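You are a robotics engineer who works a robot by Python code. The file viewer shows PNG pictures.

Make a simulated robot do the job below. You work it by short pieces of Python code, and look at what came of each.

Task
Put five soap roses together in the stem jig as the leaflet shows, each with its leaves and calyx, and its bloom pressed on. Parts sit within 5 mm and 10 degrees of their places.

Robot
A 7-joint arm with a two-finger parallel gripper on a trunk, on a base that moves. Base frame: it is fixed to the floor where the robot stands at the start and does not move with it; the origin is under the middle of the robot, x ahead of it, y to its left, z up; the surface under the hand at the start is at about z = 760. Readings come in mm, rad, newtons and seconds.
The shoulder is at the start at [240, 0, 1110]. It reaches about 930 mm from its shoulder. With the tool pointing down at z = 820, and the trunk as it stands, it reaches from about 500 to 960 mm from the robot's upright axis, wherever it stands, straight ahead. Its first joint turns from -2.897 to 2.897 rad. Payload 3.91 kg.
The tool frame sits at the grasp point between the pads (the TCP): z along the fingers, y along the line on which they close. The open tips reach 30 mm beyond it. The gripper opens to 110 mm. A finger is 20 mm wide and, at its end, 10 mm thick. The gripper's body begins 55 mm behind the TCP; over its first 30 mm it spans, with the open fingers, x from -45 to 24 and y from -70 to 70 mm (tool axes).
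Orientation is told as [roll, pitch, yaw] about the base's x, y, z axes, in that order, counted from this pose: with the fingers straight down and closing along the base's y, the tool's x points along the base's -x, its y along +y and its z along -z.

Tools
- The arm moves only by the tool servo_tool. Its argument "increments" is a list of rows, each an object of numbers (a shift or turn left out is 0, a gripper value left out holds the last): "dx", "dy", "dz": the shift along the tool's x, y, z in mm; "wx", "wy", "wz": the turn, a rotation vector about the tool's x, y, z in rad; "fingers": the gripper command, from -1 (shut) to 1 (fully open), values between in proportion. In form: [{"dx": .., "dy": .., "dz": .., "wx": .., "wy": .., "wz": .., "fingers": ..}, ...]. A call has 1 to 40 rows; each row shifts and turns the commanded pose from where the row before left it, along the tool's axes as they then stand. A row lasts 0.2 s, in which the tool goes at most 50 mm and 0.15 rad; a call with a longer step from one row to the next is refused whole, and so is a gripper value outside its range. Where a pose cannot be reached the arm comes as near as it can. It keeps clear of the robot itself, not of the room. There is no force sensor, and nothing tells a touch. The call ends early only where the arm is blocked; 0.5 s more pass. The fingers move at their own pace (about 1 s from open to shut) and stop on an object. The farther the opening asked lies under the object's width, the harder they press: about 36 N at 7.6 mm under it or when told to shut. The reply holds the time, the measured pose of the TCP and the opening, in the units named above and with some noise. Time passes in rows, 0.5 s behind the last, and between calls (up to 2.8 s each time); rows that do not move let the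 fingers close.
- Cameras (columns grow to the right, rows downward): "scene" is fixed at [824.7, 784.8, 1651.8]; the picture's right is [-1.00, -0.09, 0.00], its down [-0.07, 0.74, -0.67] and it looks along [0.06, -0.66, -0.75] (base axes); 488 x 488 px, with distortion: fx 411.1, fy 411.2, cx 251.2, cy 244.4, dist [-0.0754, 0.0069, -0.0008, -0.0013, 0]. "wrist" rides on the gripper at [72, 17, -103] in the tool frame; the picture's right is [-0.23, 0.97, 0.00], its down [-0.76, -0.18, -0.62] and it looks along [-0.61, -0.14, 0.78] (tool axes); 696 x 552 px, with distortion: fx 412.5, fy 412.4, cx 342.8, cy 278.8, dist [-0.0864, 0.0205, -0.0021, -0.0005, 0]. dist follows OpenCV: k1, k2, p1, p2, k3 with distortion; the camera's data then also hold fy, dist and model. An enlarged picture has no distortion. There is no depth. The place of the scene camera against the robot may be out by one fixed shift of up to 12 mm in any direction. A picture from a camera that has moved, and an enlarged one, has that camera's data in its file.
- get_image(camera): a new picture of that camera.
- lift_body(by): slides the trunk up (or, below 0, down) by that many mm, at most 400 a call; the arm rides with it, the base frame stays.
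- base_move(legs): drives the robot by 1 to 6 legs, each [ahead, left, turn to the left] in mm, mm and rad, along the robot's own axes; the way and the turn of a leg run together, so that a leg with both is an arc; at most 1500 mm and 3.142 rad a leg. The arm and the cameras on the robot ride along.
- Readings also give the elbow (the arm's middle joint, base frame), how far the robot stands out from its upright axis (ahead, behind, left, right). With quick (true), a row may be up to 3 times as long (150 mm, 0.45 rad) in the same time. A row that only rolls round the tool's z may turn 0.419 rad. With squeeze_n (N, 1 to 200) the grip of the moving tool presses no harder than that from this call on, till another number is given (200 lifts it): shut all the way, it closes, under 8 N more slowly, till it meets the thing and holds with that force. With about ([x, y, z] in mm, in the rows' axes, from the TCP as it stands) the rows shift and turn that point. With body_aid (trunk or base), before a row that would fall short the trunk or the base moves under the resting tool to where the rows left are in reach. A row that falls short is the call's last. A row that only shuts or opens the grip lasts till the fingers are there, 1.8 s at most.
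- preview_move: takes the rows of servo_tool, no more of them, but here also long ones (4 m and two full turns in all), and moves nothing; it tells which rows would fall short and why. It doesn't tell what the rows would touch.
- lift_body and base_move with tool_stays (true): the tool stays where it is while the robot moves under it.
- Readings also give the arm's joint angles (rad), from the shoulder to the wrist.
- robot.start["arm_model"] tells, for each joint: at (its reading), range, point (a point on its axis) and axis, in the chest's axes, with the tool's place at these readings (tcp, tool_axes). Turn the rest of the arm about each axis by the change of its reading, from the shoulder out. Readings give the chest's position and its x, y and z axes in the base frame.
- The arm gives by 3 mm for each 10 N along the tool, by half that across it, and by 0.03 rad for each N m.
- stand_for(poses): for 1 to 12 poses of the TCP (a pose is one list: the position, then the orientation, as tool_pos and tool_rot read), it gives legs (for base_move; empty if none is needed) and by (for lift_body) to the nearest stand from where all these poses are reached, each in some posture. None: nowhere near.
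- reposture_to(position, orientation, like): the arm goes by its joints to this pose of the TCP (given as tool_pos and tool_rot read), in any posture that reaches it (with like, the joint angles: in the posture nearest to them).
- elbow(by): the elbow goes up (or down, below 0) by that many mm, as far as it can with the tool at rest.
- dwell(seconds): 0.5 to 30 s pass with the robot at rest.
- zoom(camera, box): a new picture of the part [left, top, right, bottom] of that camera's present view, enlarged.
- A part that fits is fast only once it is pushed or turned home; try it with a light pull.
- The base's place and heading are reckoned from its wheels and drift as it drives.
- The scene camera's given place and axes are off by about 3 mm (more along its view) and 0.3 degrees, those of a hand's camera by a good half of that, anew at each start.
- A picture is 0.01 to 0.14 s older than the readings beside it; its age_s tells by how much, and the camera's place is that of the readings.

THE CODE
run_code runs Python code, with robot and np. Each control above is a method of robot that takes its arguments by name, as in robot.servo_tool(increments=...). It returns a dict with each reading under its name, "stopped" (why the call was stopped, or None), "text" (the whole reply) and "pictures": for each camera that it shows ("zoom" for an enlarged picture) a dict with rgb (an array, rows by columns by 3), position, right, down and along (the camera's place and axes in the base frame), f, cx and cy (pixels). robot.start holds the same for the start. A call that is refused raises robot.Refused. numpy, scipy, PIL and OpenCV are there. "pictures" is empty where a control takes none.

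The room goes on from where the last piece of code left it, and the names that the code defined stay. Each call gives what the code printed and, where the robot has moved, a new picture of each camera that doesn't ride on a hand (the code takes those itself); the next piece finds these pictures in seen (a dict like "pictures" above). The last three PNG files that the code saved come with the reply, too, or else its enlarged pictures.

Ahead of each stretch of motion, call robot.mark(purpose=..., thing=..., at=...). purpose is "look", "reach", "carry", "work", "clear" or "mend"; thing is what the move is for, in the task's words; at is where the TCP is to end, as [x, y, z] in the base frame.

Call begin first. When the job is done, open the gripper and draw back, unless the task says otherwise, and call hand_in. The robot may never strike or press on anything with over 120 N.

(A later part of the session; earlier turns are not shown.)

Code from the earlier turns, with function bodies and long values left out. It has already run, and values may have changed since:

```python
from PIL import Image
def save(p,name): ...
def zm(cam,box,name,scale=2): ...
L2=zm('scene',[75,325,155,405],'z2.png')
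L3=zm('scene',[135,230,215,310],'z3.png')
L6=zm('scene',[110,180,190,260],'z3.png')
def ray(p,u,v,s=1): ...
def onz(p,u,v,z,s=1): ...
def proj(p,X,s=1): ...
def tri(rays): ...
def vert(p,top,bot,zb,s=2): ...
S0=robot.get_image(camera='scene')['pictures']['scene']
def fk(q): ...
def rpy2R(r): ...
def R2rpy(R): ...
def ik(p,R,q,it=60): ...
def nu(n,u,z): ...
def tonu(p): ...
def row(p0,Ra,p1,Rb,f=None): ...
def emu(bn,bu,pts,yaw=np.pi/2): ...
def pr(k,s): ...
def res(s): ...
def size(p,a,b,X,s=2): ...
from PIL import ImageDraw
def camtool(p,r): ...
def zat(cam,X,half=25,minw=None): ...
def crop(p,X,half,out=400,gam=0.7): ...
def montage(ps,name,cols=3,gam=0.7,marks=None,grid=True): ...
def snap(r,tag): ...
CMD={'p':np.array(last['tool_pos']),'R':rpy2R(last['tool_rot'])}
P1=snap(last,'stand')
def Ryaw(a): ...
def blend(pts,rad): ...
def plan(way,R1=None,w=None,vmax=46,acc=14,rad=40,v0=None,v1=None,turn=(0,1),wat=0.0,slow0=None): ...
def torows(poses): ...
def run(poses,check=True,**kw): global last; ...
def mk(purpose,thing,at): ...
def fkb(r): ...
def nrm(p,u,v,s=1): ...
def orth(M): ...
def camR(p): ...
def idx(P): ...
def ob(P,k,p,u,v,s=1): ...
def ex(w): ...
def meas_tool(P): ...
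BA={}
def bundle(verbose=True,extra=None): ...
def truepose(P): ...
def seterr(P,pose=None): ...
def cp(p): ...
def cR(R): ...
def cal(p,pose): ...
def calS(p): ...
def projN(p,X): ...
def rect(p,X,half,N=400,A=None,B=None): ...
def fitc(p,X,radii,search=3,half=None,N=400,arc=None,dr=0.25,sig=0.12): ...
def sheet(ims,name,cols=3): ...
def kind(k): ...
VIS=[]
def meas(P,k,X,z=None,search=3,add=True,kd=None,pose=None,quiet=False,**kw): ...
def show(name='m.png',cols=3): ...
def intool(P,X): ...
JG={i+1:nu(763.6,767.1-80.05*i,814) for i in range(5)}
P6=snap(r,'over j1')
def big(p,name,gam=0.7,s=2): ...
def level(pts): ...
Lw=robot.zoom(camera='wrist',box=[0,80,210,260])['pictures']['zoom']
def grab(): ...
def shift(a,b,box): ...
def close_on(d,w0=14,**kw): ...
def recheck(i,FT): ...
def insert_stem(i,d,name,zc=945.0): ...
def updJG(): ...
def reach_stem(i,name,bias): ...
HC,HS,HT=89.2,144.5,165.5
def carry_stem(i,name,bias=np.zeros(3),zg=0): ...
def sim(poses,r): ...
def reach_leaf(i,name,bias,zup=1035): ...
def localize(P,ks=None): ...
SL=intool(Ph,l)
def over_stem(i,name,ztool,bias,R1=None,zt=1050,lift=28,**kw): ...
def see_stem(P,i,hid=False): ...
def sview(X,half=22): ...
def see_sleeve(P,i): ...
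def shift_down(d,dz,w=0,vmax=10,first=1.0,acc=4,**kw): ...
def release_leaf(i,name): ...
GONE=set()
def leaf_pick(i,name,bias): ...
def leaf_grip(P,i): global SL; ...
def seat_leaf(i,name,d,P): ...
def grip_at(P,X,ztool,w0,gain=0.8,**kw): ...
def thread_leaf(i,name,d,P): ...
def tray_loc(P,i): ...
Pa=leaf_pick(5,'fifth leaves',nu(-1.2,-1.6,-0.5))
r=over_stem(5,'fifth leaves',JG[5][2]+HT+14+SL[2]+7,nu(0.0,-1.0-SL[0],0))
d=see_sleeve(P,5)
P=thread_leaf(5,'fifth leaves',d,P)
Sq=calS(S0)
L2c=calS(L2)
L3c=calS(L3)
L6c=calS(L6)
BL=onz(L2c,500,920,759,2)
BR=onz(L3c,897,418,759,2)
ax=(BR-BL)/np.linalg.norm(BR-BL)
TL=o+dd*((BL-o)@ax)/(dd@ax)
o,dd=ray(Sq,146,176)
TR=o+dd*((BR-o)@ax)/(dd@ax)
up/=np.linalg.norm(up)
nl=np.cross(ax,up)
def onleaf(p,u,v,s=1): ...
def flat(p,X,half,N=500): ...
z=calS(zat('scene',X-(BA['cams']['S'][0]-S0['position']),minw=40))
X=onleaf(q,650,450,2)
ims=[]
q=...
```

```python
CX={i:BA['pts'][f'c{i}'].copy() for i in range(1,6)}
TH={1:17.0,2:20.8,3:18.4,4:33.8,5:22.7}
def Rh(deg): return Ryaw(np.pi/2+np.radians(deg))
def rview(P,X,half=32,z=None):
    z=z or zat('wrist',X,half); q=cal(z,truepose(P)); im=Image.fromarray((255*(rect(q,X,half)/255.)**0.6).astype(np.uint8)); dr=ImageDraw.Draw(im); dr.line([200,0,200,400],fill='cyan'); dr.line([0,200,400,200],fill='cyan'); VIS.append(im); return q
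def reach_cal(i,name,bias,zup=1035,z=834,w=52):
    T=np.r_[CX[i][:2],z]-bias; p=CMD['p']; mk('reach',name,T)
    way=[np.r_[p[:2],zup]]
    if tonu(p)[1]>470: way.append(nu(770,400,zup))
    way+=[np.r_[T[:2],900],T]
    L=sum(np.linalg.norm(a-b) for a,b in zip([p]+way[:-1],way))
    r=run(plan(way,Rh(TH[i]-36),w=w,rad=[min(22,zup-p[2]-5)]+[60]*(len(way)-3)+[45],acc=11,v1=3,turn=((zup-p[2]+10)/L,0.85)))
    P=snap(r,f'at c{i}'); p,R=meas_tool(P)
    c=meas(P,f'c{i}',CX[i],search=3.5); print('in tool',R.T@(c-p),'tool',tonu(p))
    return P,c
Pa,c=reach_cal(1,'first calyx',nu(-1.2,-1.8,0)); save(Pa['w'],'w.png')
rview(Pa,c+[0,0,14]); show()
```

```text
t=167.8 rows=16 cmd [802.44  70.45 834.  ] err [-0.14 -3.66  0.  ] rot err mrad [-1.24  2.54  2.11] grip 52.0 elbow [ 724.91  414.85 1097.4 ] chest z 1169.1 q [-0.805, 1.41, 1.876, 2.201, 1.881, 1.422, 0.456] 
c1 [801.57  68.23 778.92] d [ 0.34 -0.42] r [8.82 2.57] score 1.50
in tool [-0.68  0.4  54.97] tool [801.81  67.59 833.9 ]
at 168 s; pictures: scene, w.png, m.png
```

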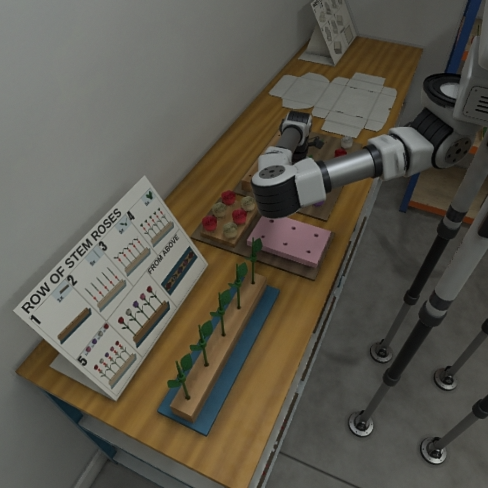

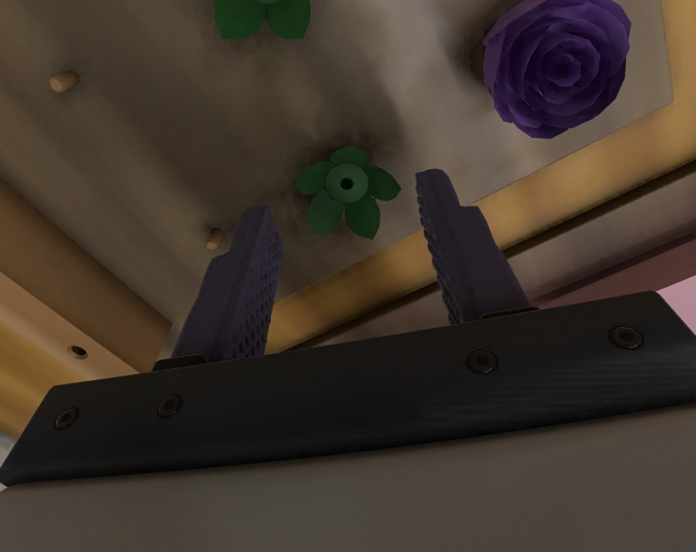

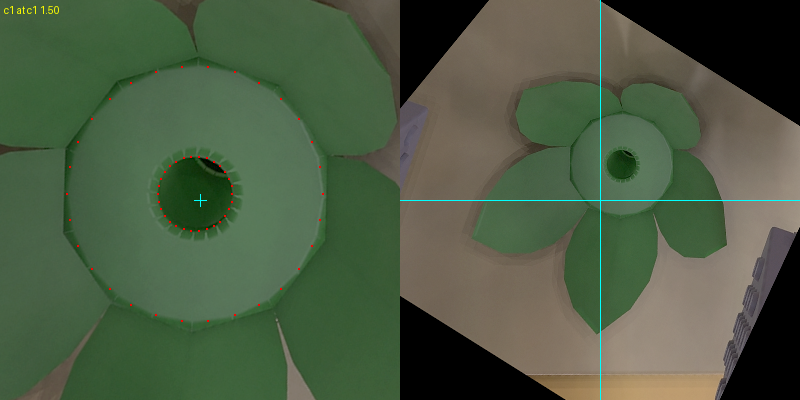

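```python
p,R=truepose(Pa); d=(c-p)*[1,1,0]*0.6
mk('reach','first calyx',np.r_[c[:2],803])
r=shift_down(d,p[2]-803,w=52,vmax=12,first=3)
Pb=snap(r,'down c1'); c=meas(Pb,'c1',CX[1],search=2.5); p,R=meas_tool(Pb); print('in tool',R.T@(c-p),tonu(p))
if abs((R.T@(c-p))[1])<1.8:
    r=run([(CMD['p'],CMD['R'],0)],check=False,squeeze_n=10)
    Ph=snap(r,'hold c1'); save(Ph['w'],'w.png')
    g=robot.zoom(camera='wrist',box=[255,150,435,293])['pictures']['zoom']; big(g,'z1.png',0.55,2)
show()
```

```text
t=169.5 rows=6 cmd [802.29  70.84 803.1 ] err [-0.53 -1.59  1.5 ] rot err mrad [-1.89  0.65  2.11] grip 52.0 elbow [ 724.62  412.95 1089.2 ] chest z 1169.1 q [-0.801, 1.379, 1.939, 2.164, 1.939, 1.381, 0.466] 
c1 [800.44  68.67 778.92] d [-0.8   0.02] r [8.8  2.55] score 1.43
in tool [ 1.26  0.89 25.05] [801.73  69.65 803.96]
t=170.4 rows=1 cmd [802.29  70.84 803.1 ] err [-0.63 -1.62  1.4 ] rot err mrad [-1.89  0.65  2.11] grip 45.2 elbow [ 722.42  414.09 1090.4 ] chest z 1169.1 q [-0.801, 1.379, 1.941, 2.164, 1.941, 1.379, 0.466]
at 170 s; pictures: scene, w.png, z1.png, m.png
```

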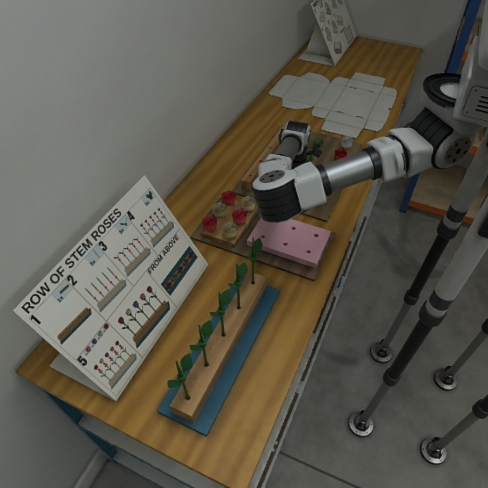

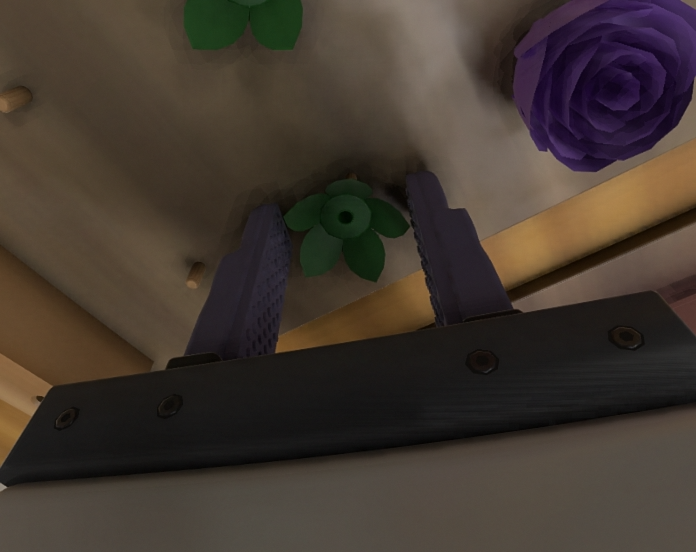

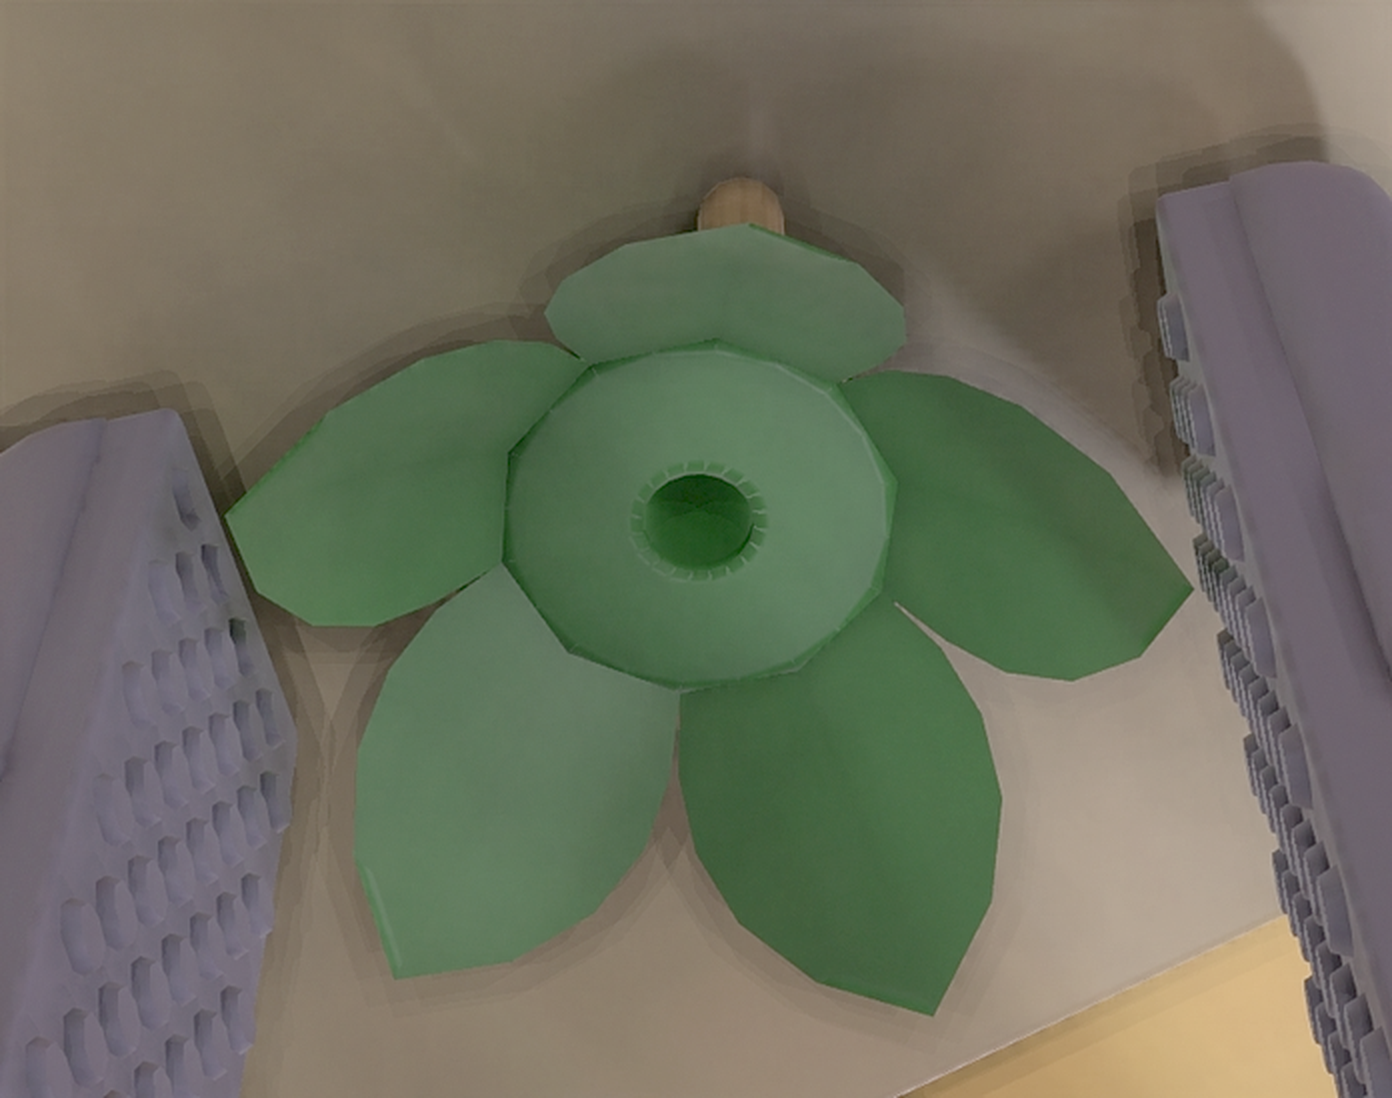

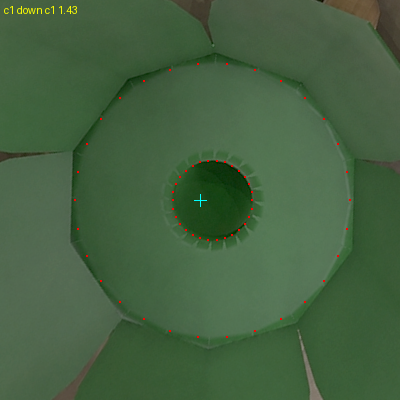

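```python
r=run([(CMD['p'],CMD['R'],0)]*3,check=False)
Ph=snap(r,'hold c1'); save(Ph['w'],'w.png')
g=robot.zoom(camera='wrist',box=[255,150,435,293])['pictures']['zoom']; big(g,'z1.png',0.55,2)
```

```text
t=171.1 rows=3 cmd [802.29  70.84 803.1 ] err [-0.63 -1.62  1.4 ] rot err mrad [-1.89  0.65  2.11] grip 45.0 elbow [ 722.42  414.09 1090.4 ] chest z 1169.1 q [-0.801, 1.379, 1.941, 2.164, 1.941, 1.379, 0.466]
at 171 s; pictures: scene, w.png, z1.png
```

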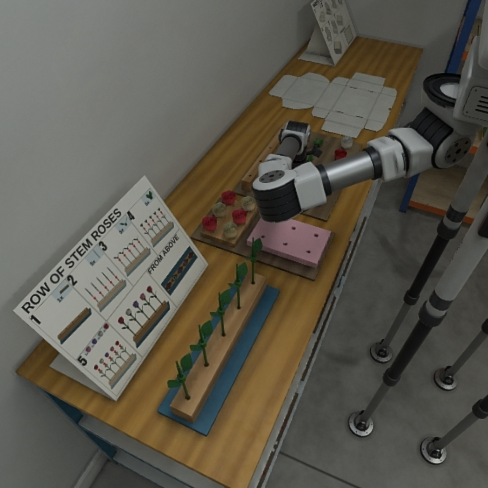

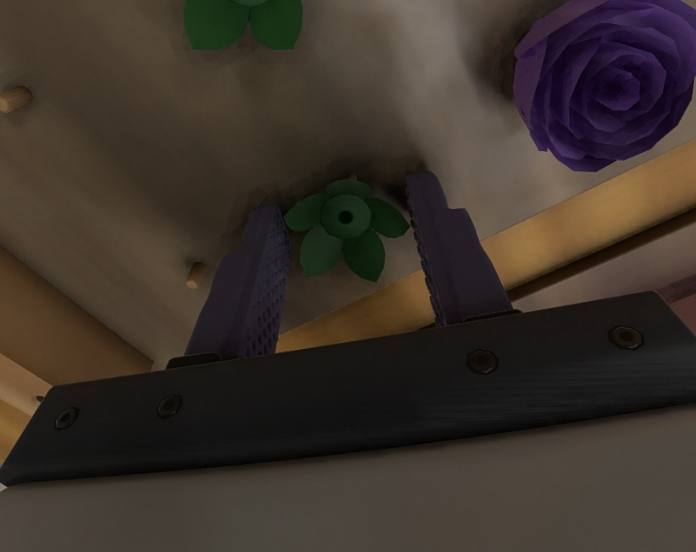

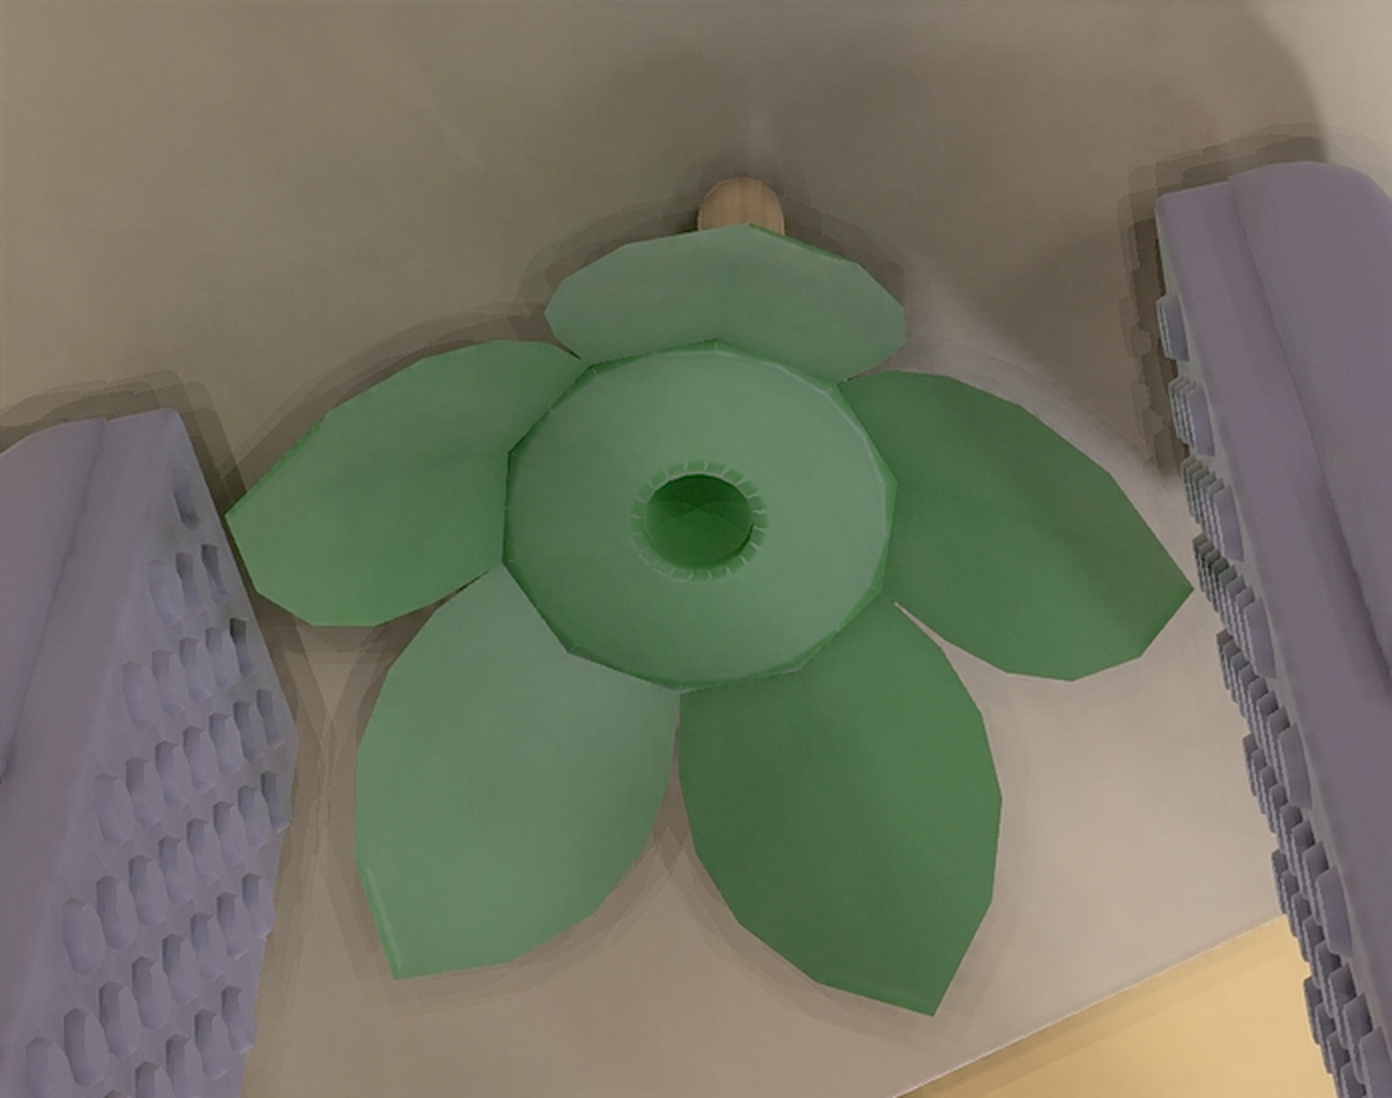

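```python
for P_ in (Pb,Ph):
    pose=meas_tool(Ph); z=Pb['z']['c1'] if P_ is Pb else zat('wrist',CX[1])
    c=meas(P_,'c',pose[0]+pose[1]@np.array([1.26,0.5,25.05]),z,search=2,add=False,pose=pose,quiet=True); print(pose[1].T@(c-pose[0]))
q=cal(g,pose)
def toolplane(q,pose,u,v,zt,s=2):
    o,d=ray(q,u,v,s); o=pose[1].T@(o-pose[0]); d=pose[1].T@d; return o+d*(zt-o[2])/d[2]
for uv in [(1192,589),(935,1015),(397,978),(227,516),(750,224)]: print('tip',toolplane(q,pose,*uv,11))
print('finger corners',toolplane(q,pose,1157,196,30),toolplane(q,pose,175,408,30),toolplane(q,pose,298,748,30))
print('peg foot',toolplane(q,pose,741,218,35))
show()
```

```text
[ 1.26  0.89 25.05]
[ 0.78  0.03 25.05]
tip [ 0.82 21.4  11.  ]
tip [-19.58   6.68  11.  ]
tip [-11.7 -17.3  11. ]
tip [ 13.49 -17.28  11.  ]
tip [21.25  6.7  11.  ]
finger corners [ 9.71 23.4  30.  ] [  9.66 -23.36  30.  ] [-10.24 -23.52  30.  ]
peg foot [10.69  4.42 35.  ]
at 171 s; pictures: m.png
```

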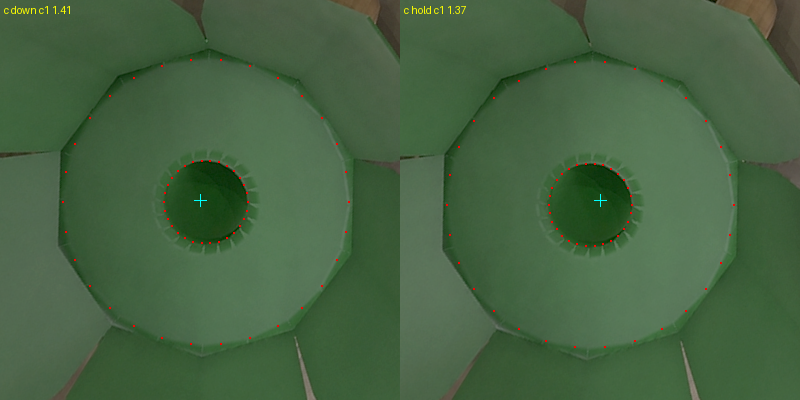

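```python
GONE.add('c1'); CL=np.array([0.78,0.03,25.05]); RP=Rh(18)
def tips_scene(ii):
    ps=[]
    for i in ii:
        X=JG[i]+[0,0,HT-8]; z=calS(zat('scene',X-(BA['cams']['S'][0]-S0['position']),minw=60)); ps.append(crop(z,X,16,300))
    montage(ps,'t.png',cols=5,marks=[[proj(p,JG[i]+[0,0,HT]),proj(p,JG[i]+[0,0,HS])] for i,p in zip(ii,ps)],grid=False); return ps
MT=tips_scene([1,2,3,4,5])
def see_cal(P,i,sh=True):
    p,R=truepose(P); c=meas(P,'c',p+R@CL,search=1.5,add=False,quiet=True); b=c+R@[0,0,10]
    l=meas(P,'l',JG[i]+[0,0,HC+14],search=2.5,add=False,radii=[7.42,3.55],dr=0.1,arc=(150,390),quiet=True); a=l
    if sh: a=meas(P,'sh',np.r_[l[:2],JG[i][2]+HS],search=1.5,add=False,quiet=True,arc=(180,360),dr=0.05)
    sview(JG[i]+[0,0,HT],26); show(cols=4)
    print('calyx in tool',R.T@(c-p),'sleeve-hole',tonu(l-JG[i])[:2],'shoulder-sleeve',tonu(a-l)[:2],'stem - calyx',tonu(a-b)[:2],'bottom over tip %.1f'%(b[2]-JG[i][2]-HT)); return (a-b)*[1,1,0]
r=over_stem(1,'first calyx',JG[1][2]+HT+10+CL[2]+7,nu(0.3,-1.5,0)+RP@(CL*[1,1,0]),RP)
P=snap(r,'c over 1'); save(P['w'],'w.png'); d=see_cal(P,1)
```

```text
t=176.2 rows=23 cmd [ 759.75  771.72 1024.93] err [ 1.53 -0.6  -1.83] rot err mrad [ 1.26 -0.64  0.34] grip 45.0 elbow [ 476.43  544.73 1192.8 ] chest z 1168.3 q [-1.602, 1.635, 1.503, 1.018, 1.55, 1.662, 1.838] 
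calyx in tool [ 0.76  0.03 25.05] sleeve-hole [1.18 0.7 ] shoulder-sleeve [-0.2   0.12] stem - calyx [ 0.45 -1.24] bottom over tip 6.1
at 176 s; pictures: scene, t.png, w.png, m.png
```

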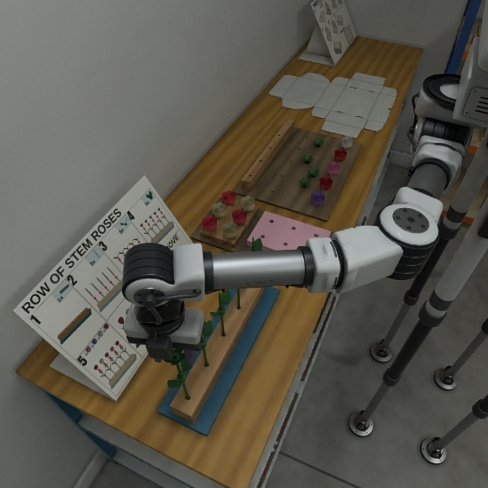

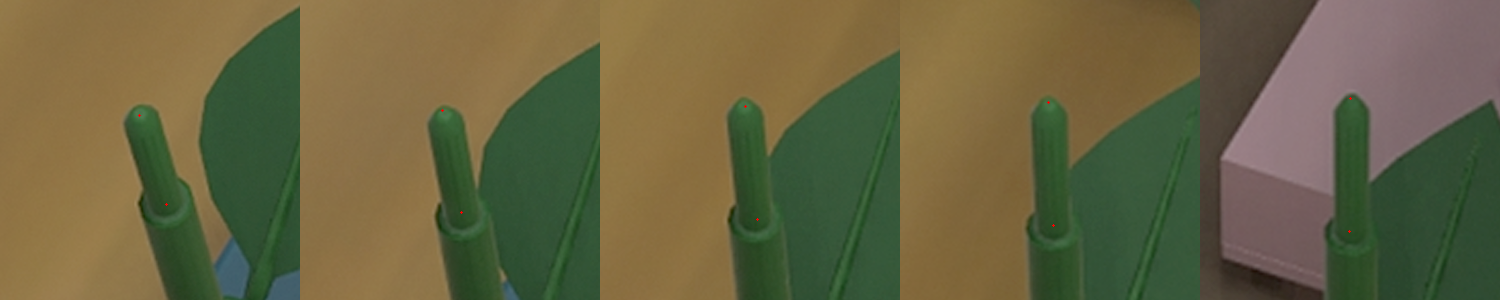

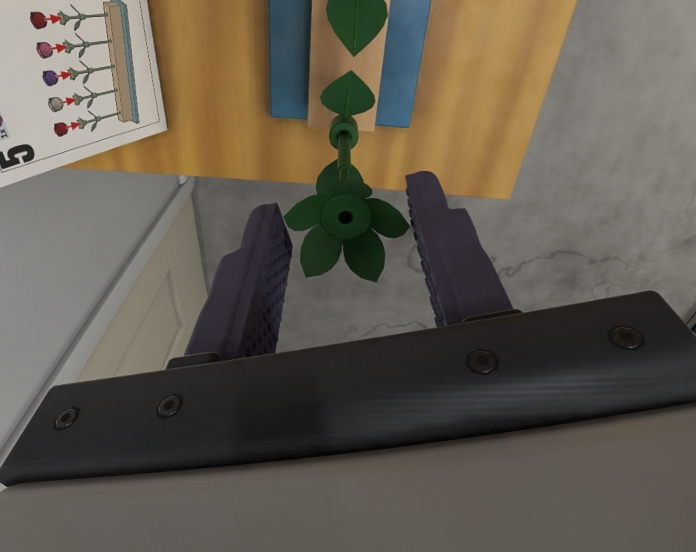

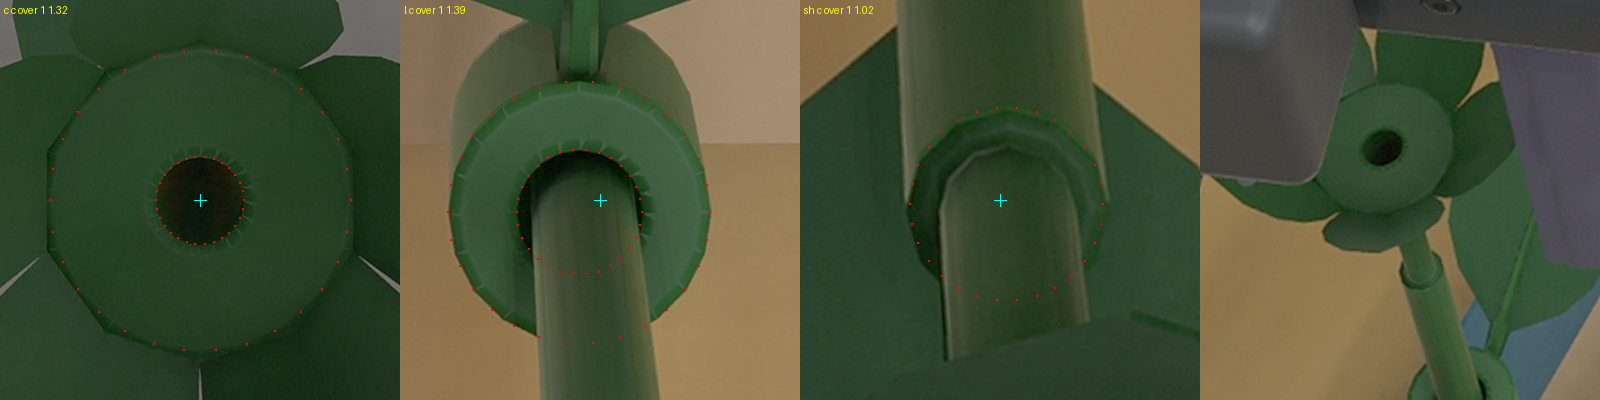

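```python
T=CMD['p']+0.7*d-[0,0,4]; mk('carry','first calyx',T)
r=run([(T,CMD['R'],0)],check=False)
P=snap(r,'c over 1 b'); d=see_cal(P,1)
```

```text
t=176.7 rows=1 cmd [ 760.06  770.85 1020.93] err [-0.17 -0.01 -0.23] rot err mrad [ 1.26 -0.64  0.34] grip 45.0 elbow [ 478.06  543.71 1191.6 ] chest z 1168.3 q [-1.604, 1.632, 1.504, 1.023, 1.552, 1.658, 1.834] 
calyx in tool [ 0.76  0.03 25.05] sleeve-hole [ 0.21 -0.08] shoulder-sleeve [-0.18  0.19] stem - calyx [-0.39 -0.53] bottom over tip 3.1
at 177 s; pictures: scene, m.png
```

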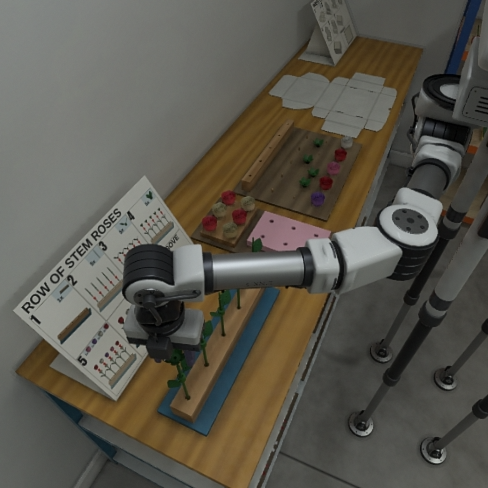

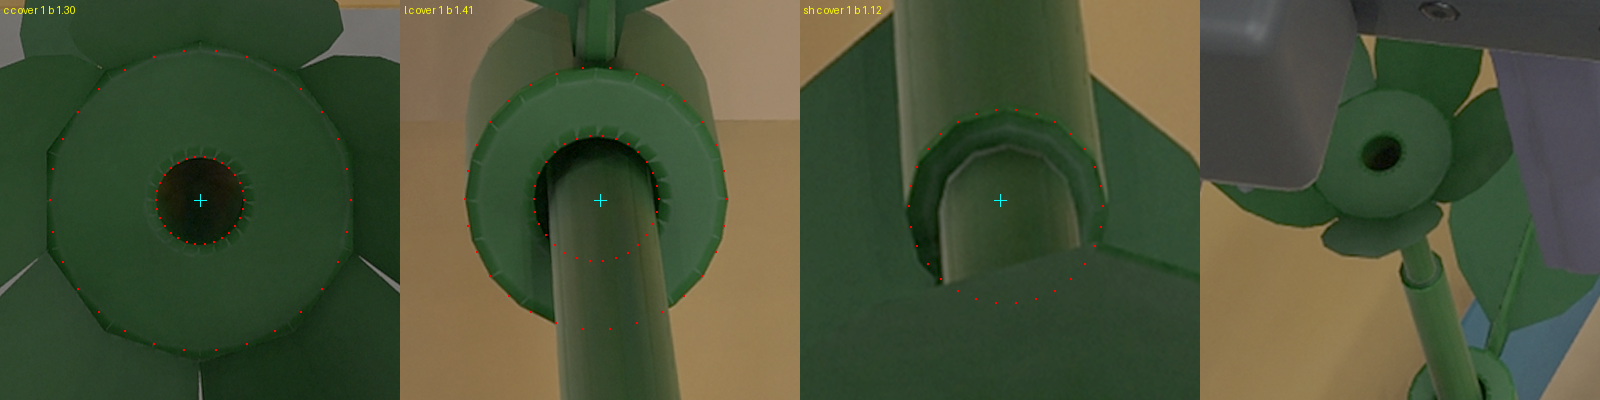

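```python
mk('work','first calyx',CMD['p']-[0,0,15])
r=shift_down(0.4*d,15,vmax=5)
P=snap(r,'c on 1'); d=see_cal(P,1,sh=False)
```

```text
t=178.0 rows=5 cmd [ 759.91  770.64 1005.93] err [ 0.41 -1.02 -0.83] rot err mrad [ 1.26 -0.64  0.34] grip 45.0 elbow [ 473.4   546.11 1185.3 ] chest z 1168.3 q [-1.613, 1.613, 1.515, 1.042, 1.56, 1.639, 1.826] 
calyx in tool [ 0.76  0.02 25.05] sleeve-hole [ 0.23 -0.33] shoulder-sleeve [0. 0.] stem - calyx [0.58 0.1 ] bottom over tip -12.5
at 178 s; pictures: scene, m.png
```

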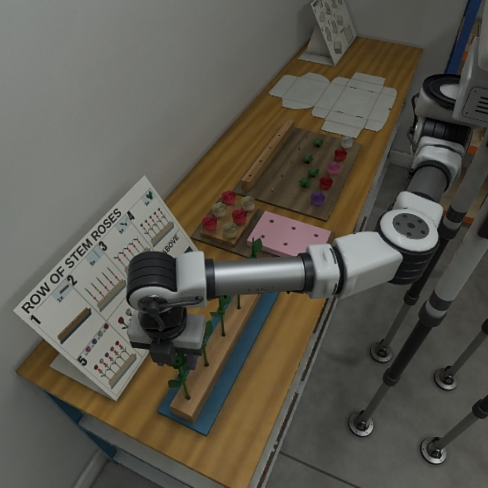

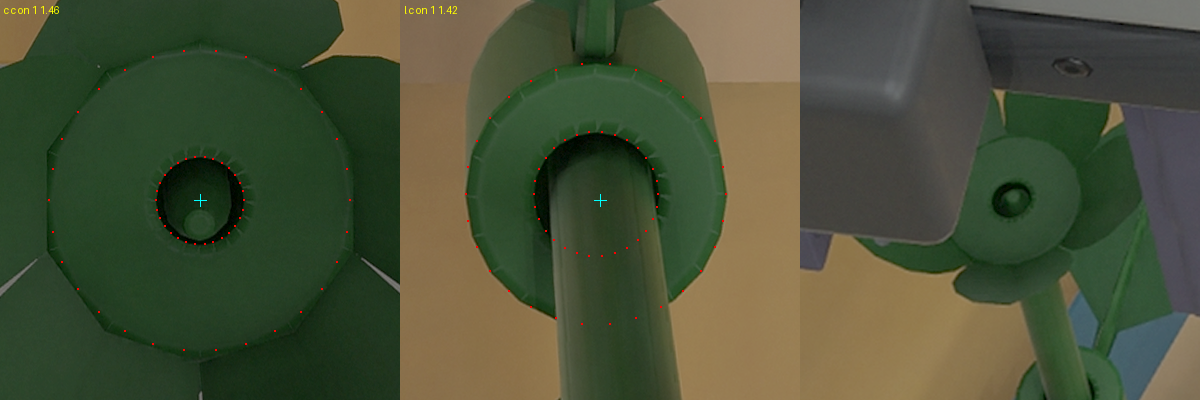

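```python
mk('work','first calyx',CMD['p']-[0,0,11])
r=shift_down(0*d,11,vmax=5)
P=snap(r,'c home 1'); d=see_cal(P,1,sh=False)
```

```text
t=178.9 rows=3 cmd [759.91 770.64 994.93] err [-0.21 -1.35  0.57] rot err mrad [ 1.26 -0.64  0.34] grip 45.0 elbow [ 475.57  547.19 1183.8 ] chest z 1168.3 q [-1.614, 1.6, 1.524, 1.045, 1.567, 1.625, 1.824] 
calyx in tool [ 0.79  0.04 25.05] sleeve-hole [-0.29 -0.63] shoulder-sleeve [0. 0.] stem - calyx [0.58 0.45] bottom over tip -21.3
at 179 s; pictures: scene, m.png
```

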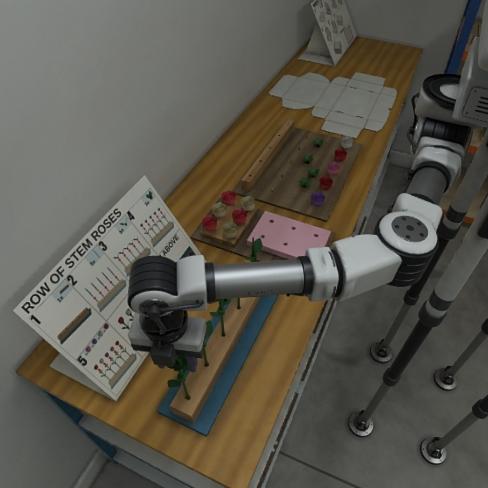

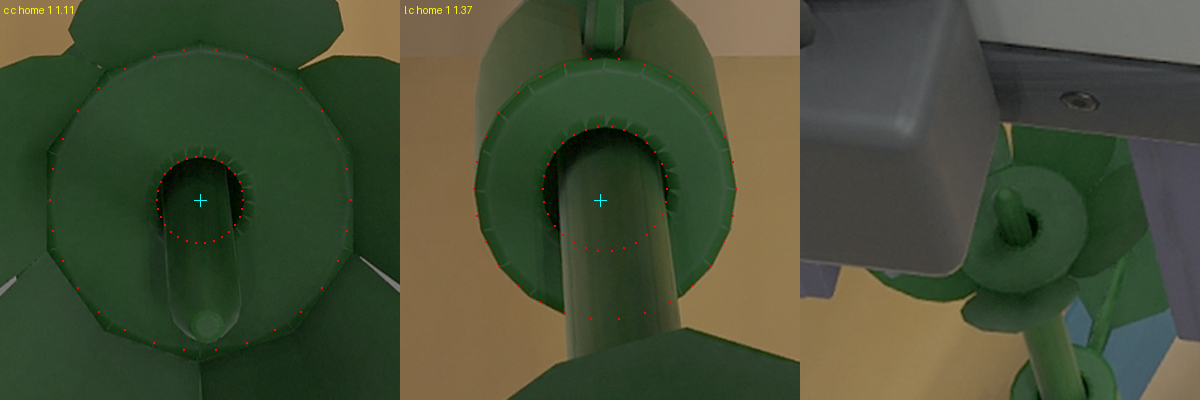

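```python
def protr(P,i):
    p,R=truepose(P); c=p+R@CL
    t=meas(P,'tip',c+[0,0,11.3],search=1.6,add=False,quiet=True)
    cam=p+R@BA['c']; rr=np.linalg.norm((c-cam)[:2]); e=(c-cam)[:2]/rr; off=(t-c)[:2]@e
    h=11.3+off*(cam[2]-c[2]-11.3)/rr; print('tip stands out about %.1f'%h); return h
protr(P,1)
r=shift_down(0*d,2.5,vmax=5)
P=snap(r,'c home 1 b'); protr(P,1); d=see_cal(P,1,sh=False)
```

```text
tip stands out about 11.8
t=179.2 rows=1 cmd [759.91 770.64 992.43] err [-0.4  -1.41  2.97] rot err mrad [ 1.88 -2.54  0.34] grip 45.0 elbow [ 475.57  547.19 1183.8 ] chest z 1168.4 q [-1.614, 1.6, 1.524, 1.047, 1.569, 1.623, 1.824] 
tip stands out about 11.8
calyx in tool [ 0.79  0.04 25.05] sleeve-hole [-0.28 -0.75] shoulder-sleeve [0. 0.] stem - calyx [0.64 0.38] bottom over tip -21.4
at 179 s; pictures: scene, m.png
```

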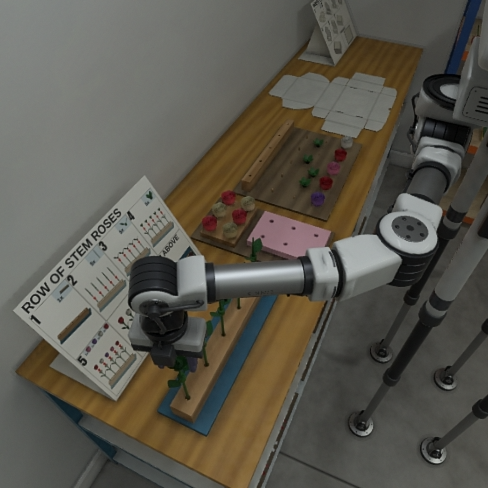

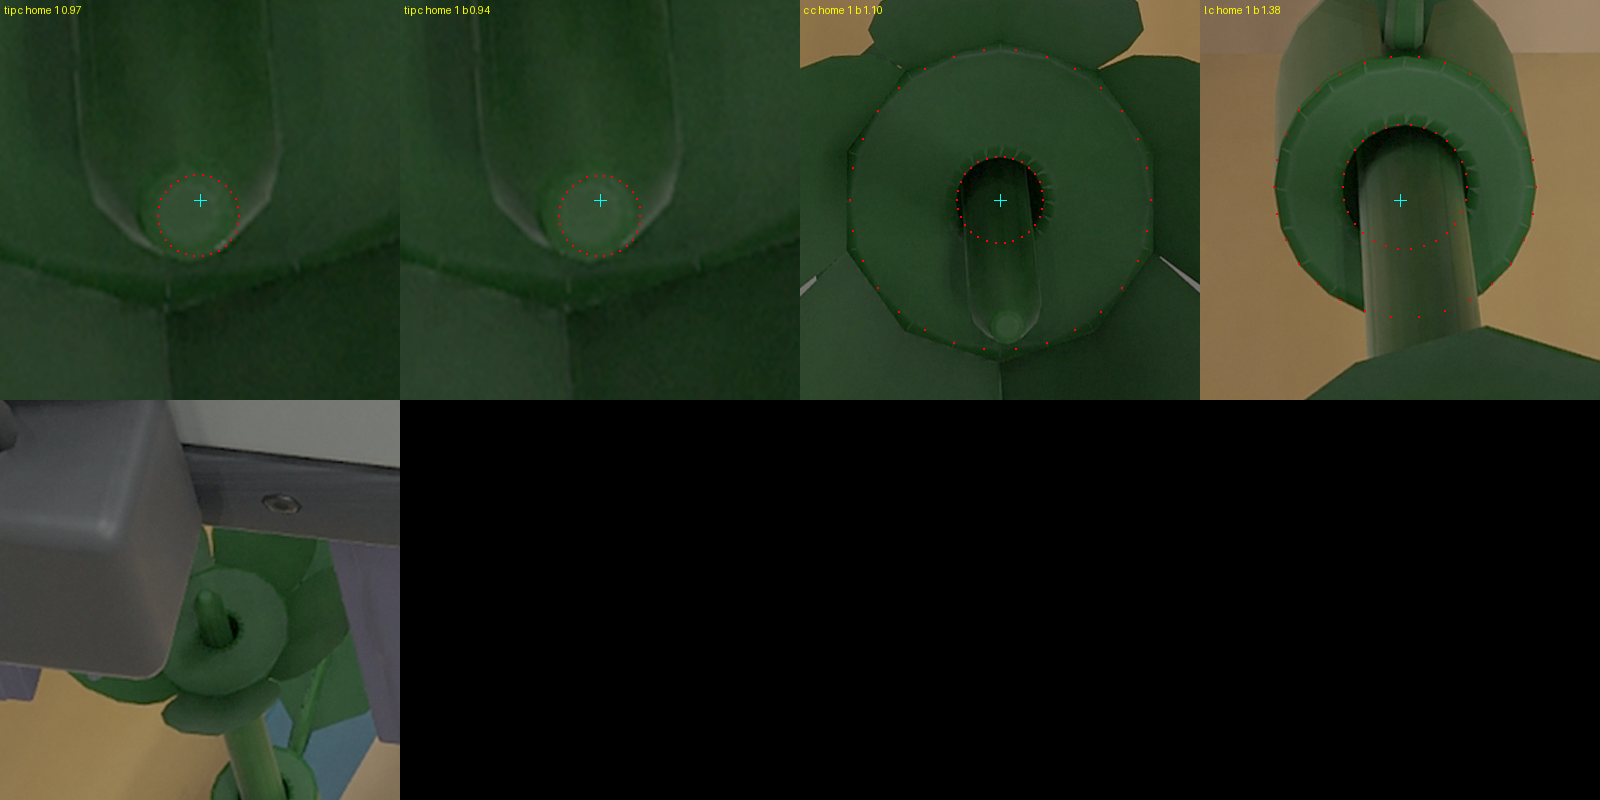

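```python
def release_cal(i,name):
    T=CMD['p']+[0,0,2.5]; mk('clear',name,T)
    r=run([(T,CMD['R'],58),(T,CMD['R'],58)],check=False)
    P=snap(r,f'c rel {i}'); p,R=meas_tool(P)
    c=meas(P,'c',JG[i]+[0,0,HS+9.4],search=3.5,add=False,quiet=True); print('calyx-hole',tonu(c-JG[i])[:2]); rview(P,c+[0,0,14]); show('m0.png'); return P
P=release_cal(1,'first calyx')
def cal_pick(i,name,bias):
    P,c=reach_cal(i,name,bias,zup=1045,w=54); rview(P,c+[0,0,14]); show(); return P,c
Pa,c=cal_pick(2,'second calyx',nu(-0.5,-2.5,0)); save(Pa['w'],'w.png')
```

```text
t=180.1 rows=2 cmd [759.91 770.64 994.93] err [-0.77 -0.38  1.17] rot err mrad [0.95 0.31 0.34] grip 58.1 elbow [ 475.57  547.19 1183.8 ] chest z 1168.2 q [-1.613, 1.6, 1.525, 1.04, 1.569, 1.625, 1.827] 
calyx-hole [ 0.69 -0.65]
t=185.1 rows=23 cmd [784.92  -5.24 834.  ] err [0.6  1.24 3.1 ] rot err mrad [ 0.26  0.96 -1.21] grip 54.7 elbow [ 770.34  353.09 1110.9 ] chest z 1170.8 q [-0.576, 1.435, 1.868, 2.157, 1.852, 1.401, 0.213] 
c2 [784.69  -6.5  778.85] d [0.27 1.24] r [8.82 2.58] score 1.45
in tool [ 2.65 -0.22 57.81] tool [785.2   -3.82 836.66]
at 185 s; pictures: scene, m0.png, m.png, w.png
```

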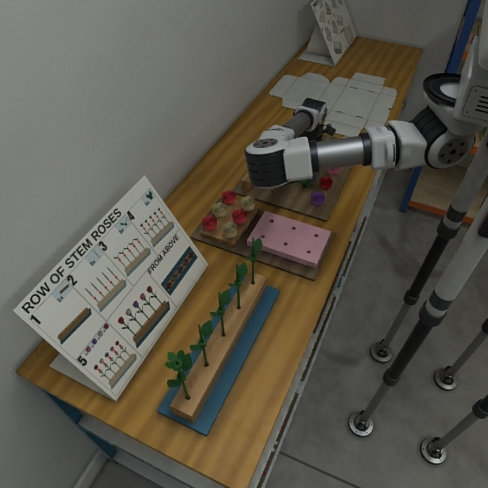

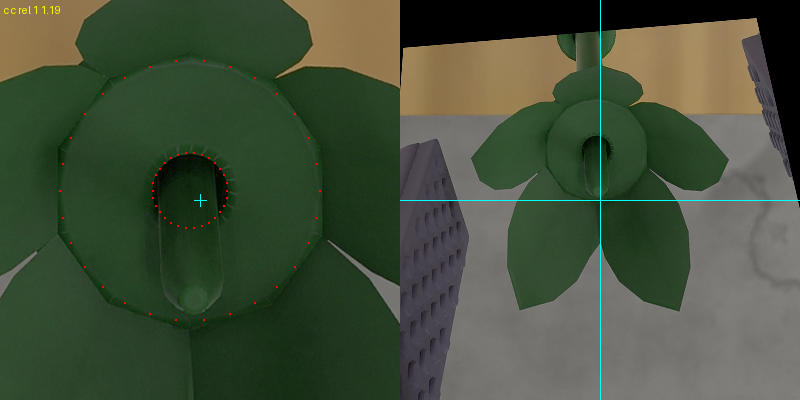

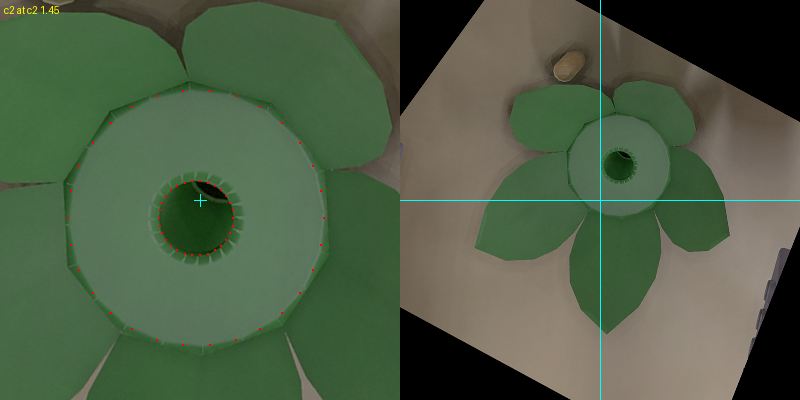

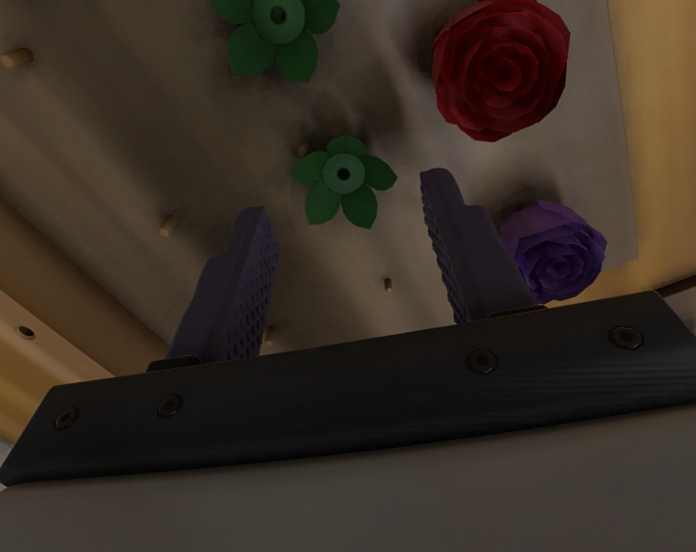

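```python
def cal_grip(P,c,i,name):
    global CL
    p,R=truepose(P); d=(c-p)*[1,1,0]*0.7; mk('reach',name,np.r_[c[:2],807])
    r=shift_down(d,p[2]-807,w=54,vmax=12,first=3)
    Pb=snap(r,f'down c{i}'); c=meas(Pb,f'c{i}',CX[i],search=3,quiet=True); p,R=meas_tool(Pb); t=R.T@(c-p); print('in tool',t,tonu(p))
    assert abs(t[1])<2.5 and abs(t[0])<4
    r=run([(CMD['p'],CMD['R'],0)]*2,check=False,squeeze_n=10)
    Ph=snap(r,f'hold c{i}'); p,R=meas_tool(Ph); GONE.add(f'c{i}')
    c=meas(Ph,'c',p+R@np.array([t[0],0,t[2]]),search=2,add=False,quiet=True); CL=R.T@(c-p); print('held',CL); rview(Ph,c+[0,0,14]); show('m0.png')
    assert 43<r['grip_width']<47
def cal_over(i,name):
    r=over_stem(i,name,JG[i][2]+HT+10+CL[2]+6,nu(0.3,-1.0,0)+RP@(CL*[1,1,0]),RP)
    P=snap(r,f'c over {i}'); save(P['w'],'w.png'); return P,see_cal(P,i)
cal_grip(Pa,c,2,'second calyx')
P,d=cal_over(2,'second calyx')
```

```text
t=186.8 rows=6 cmd [784.56  -7.11 804.34] err [-1.66 -1.2   0.86] rot err mrad [-0.96  0.26 -5.21] grip 54.7 elbow [ 770.85  345.85 1089.5 ] chest z 1166.3 q [-0.56, 1.393, 1.92, 2.126, 1.911, 1.375, 0.208] 
in tool [-1.25 -1.27 26.22] [783.15  -8.35 805.07]
t=188.1 rows=2 cmd [784.56  -7.11 804.34] err [-1.63 -1.29  0.76] rot err mrad [-0.96  0.26 -5.21] grip 46.0 elbow [ 770.85  345.85 1089.5 ] chest z 1166.3 q [-0.56, 1.393, 1.92, 2.126, 1.911, 1.375, 0.208] 
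held [-1.46  0.04 26.22]
t=193.1 rows=23 cmd [ 760.67  689.21 1025.11] err [-0.39 -1.29 -0.51] rot err mrad [-1.2   6.97 -2.65] grip 46.0 elbow [ 433.09  543.57 1196.7 ] chest z 1169.3 q [-1.74, 1.641, 1.494, 1.422, 1.515, 1.662, 1.569] 
calyx in tool [-1.46  0.05 26.22] sleeve-hole [0.23 0.43] shoulder-sleeve [ 0.17 -0.72] stem - calyx [ 1.85 -0.17] bottom over tip 5.3
at 193 s; pictures: scene, m0.png, w.png, m.png
```

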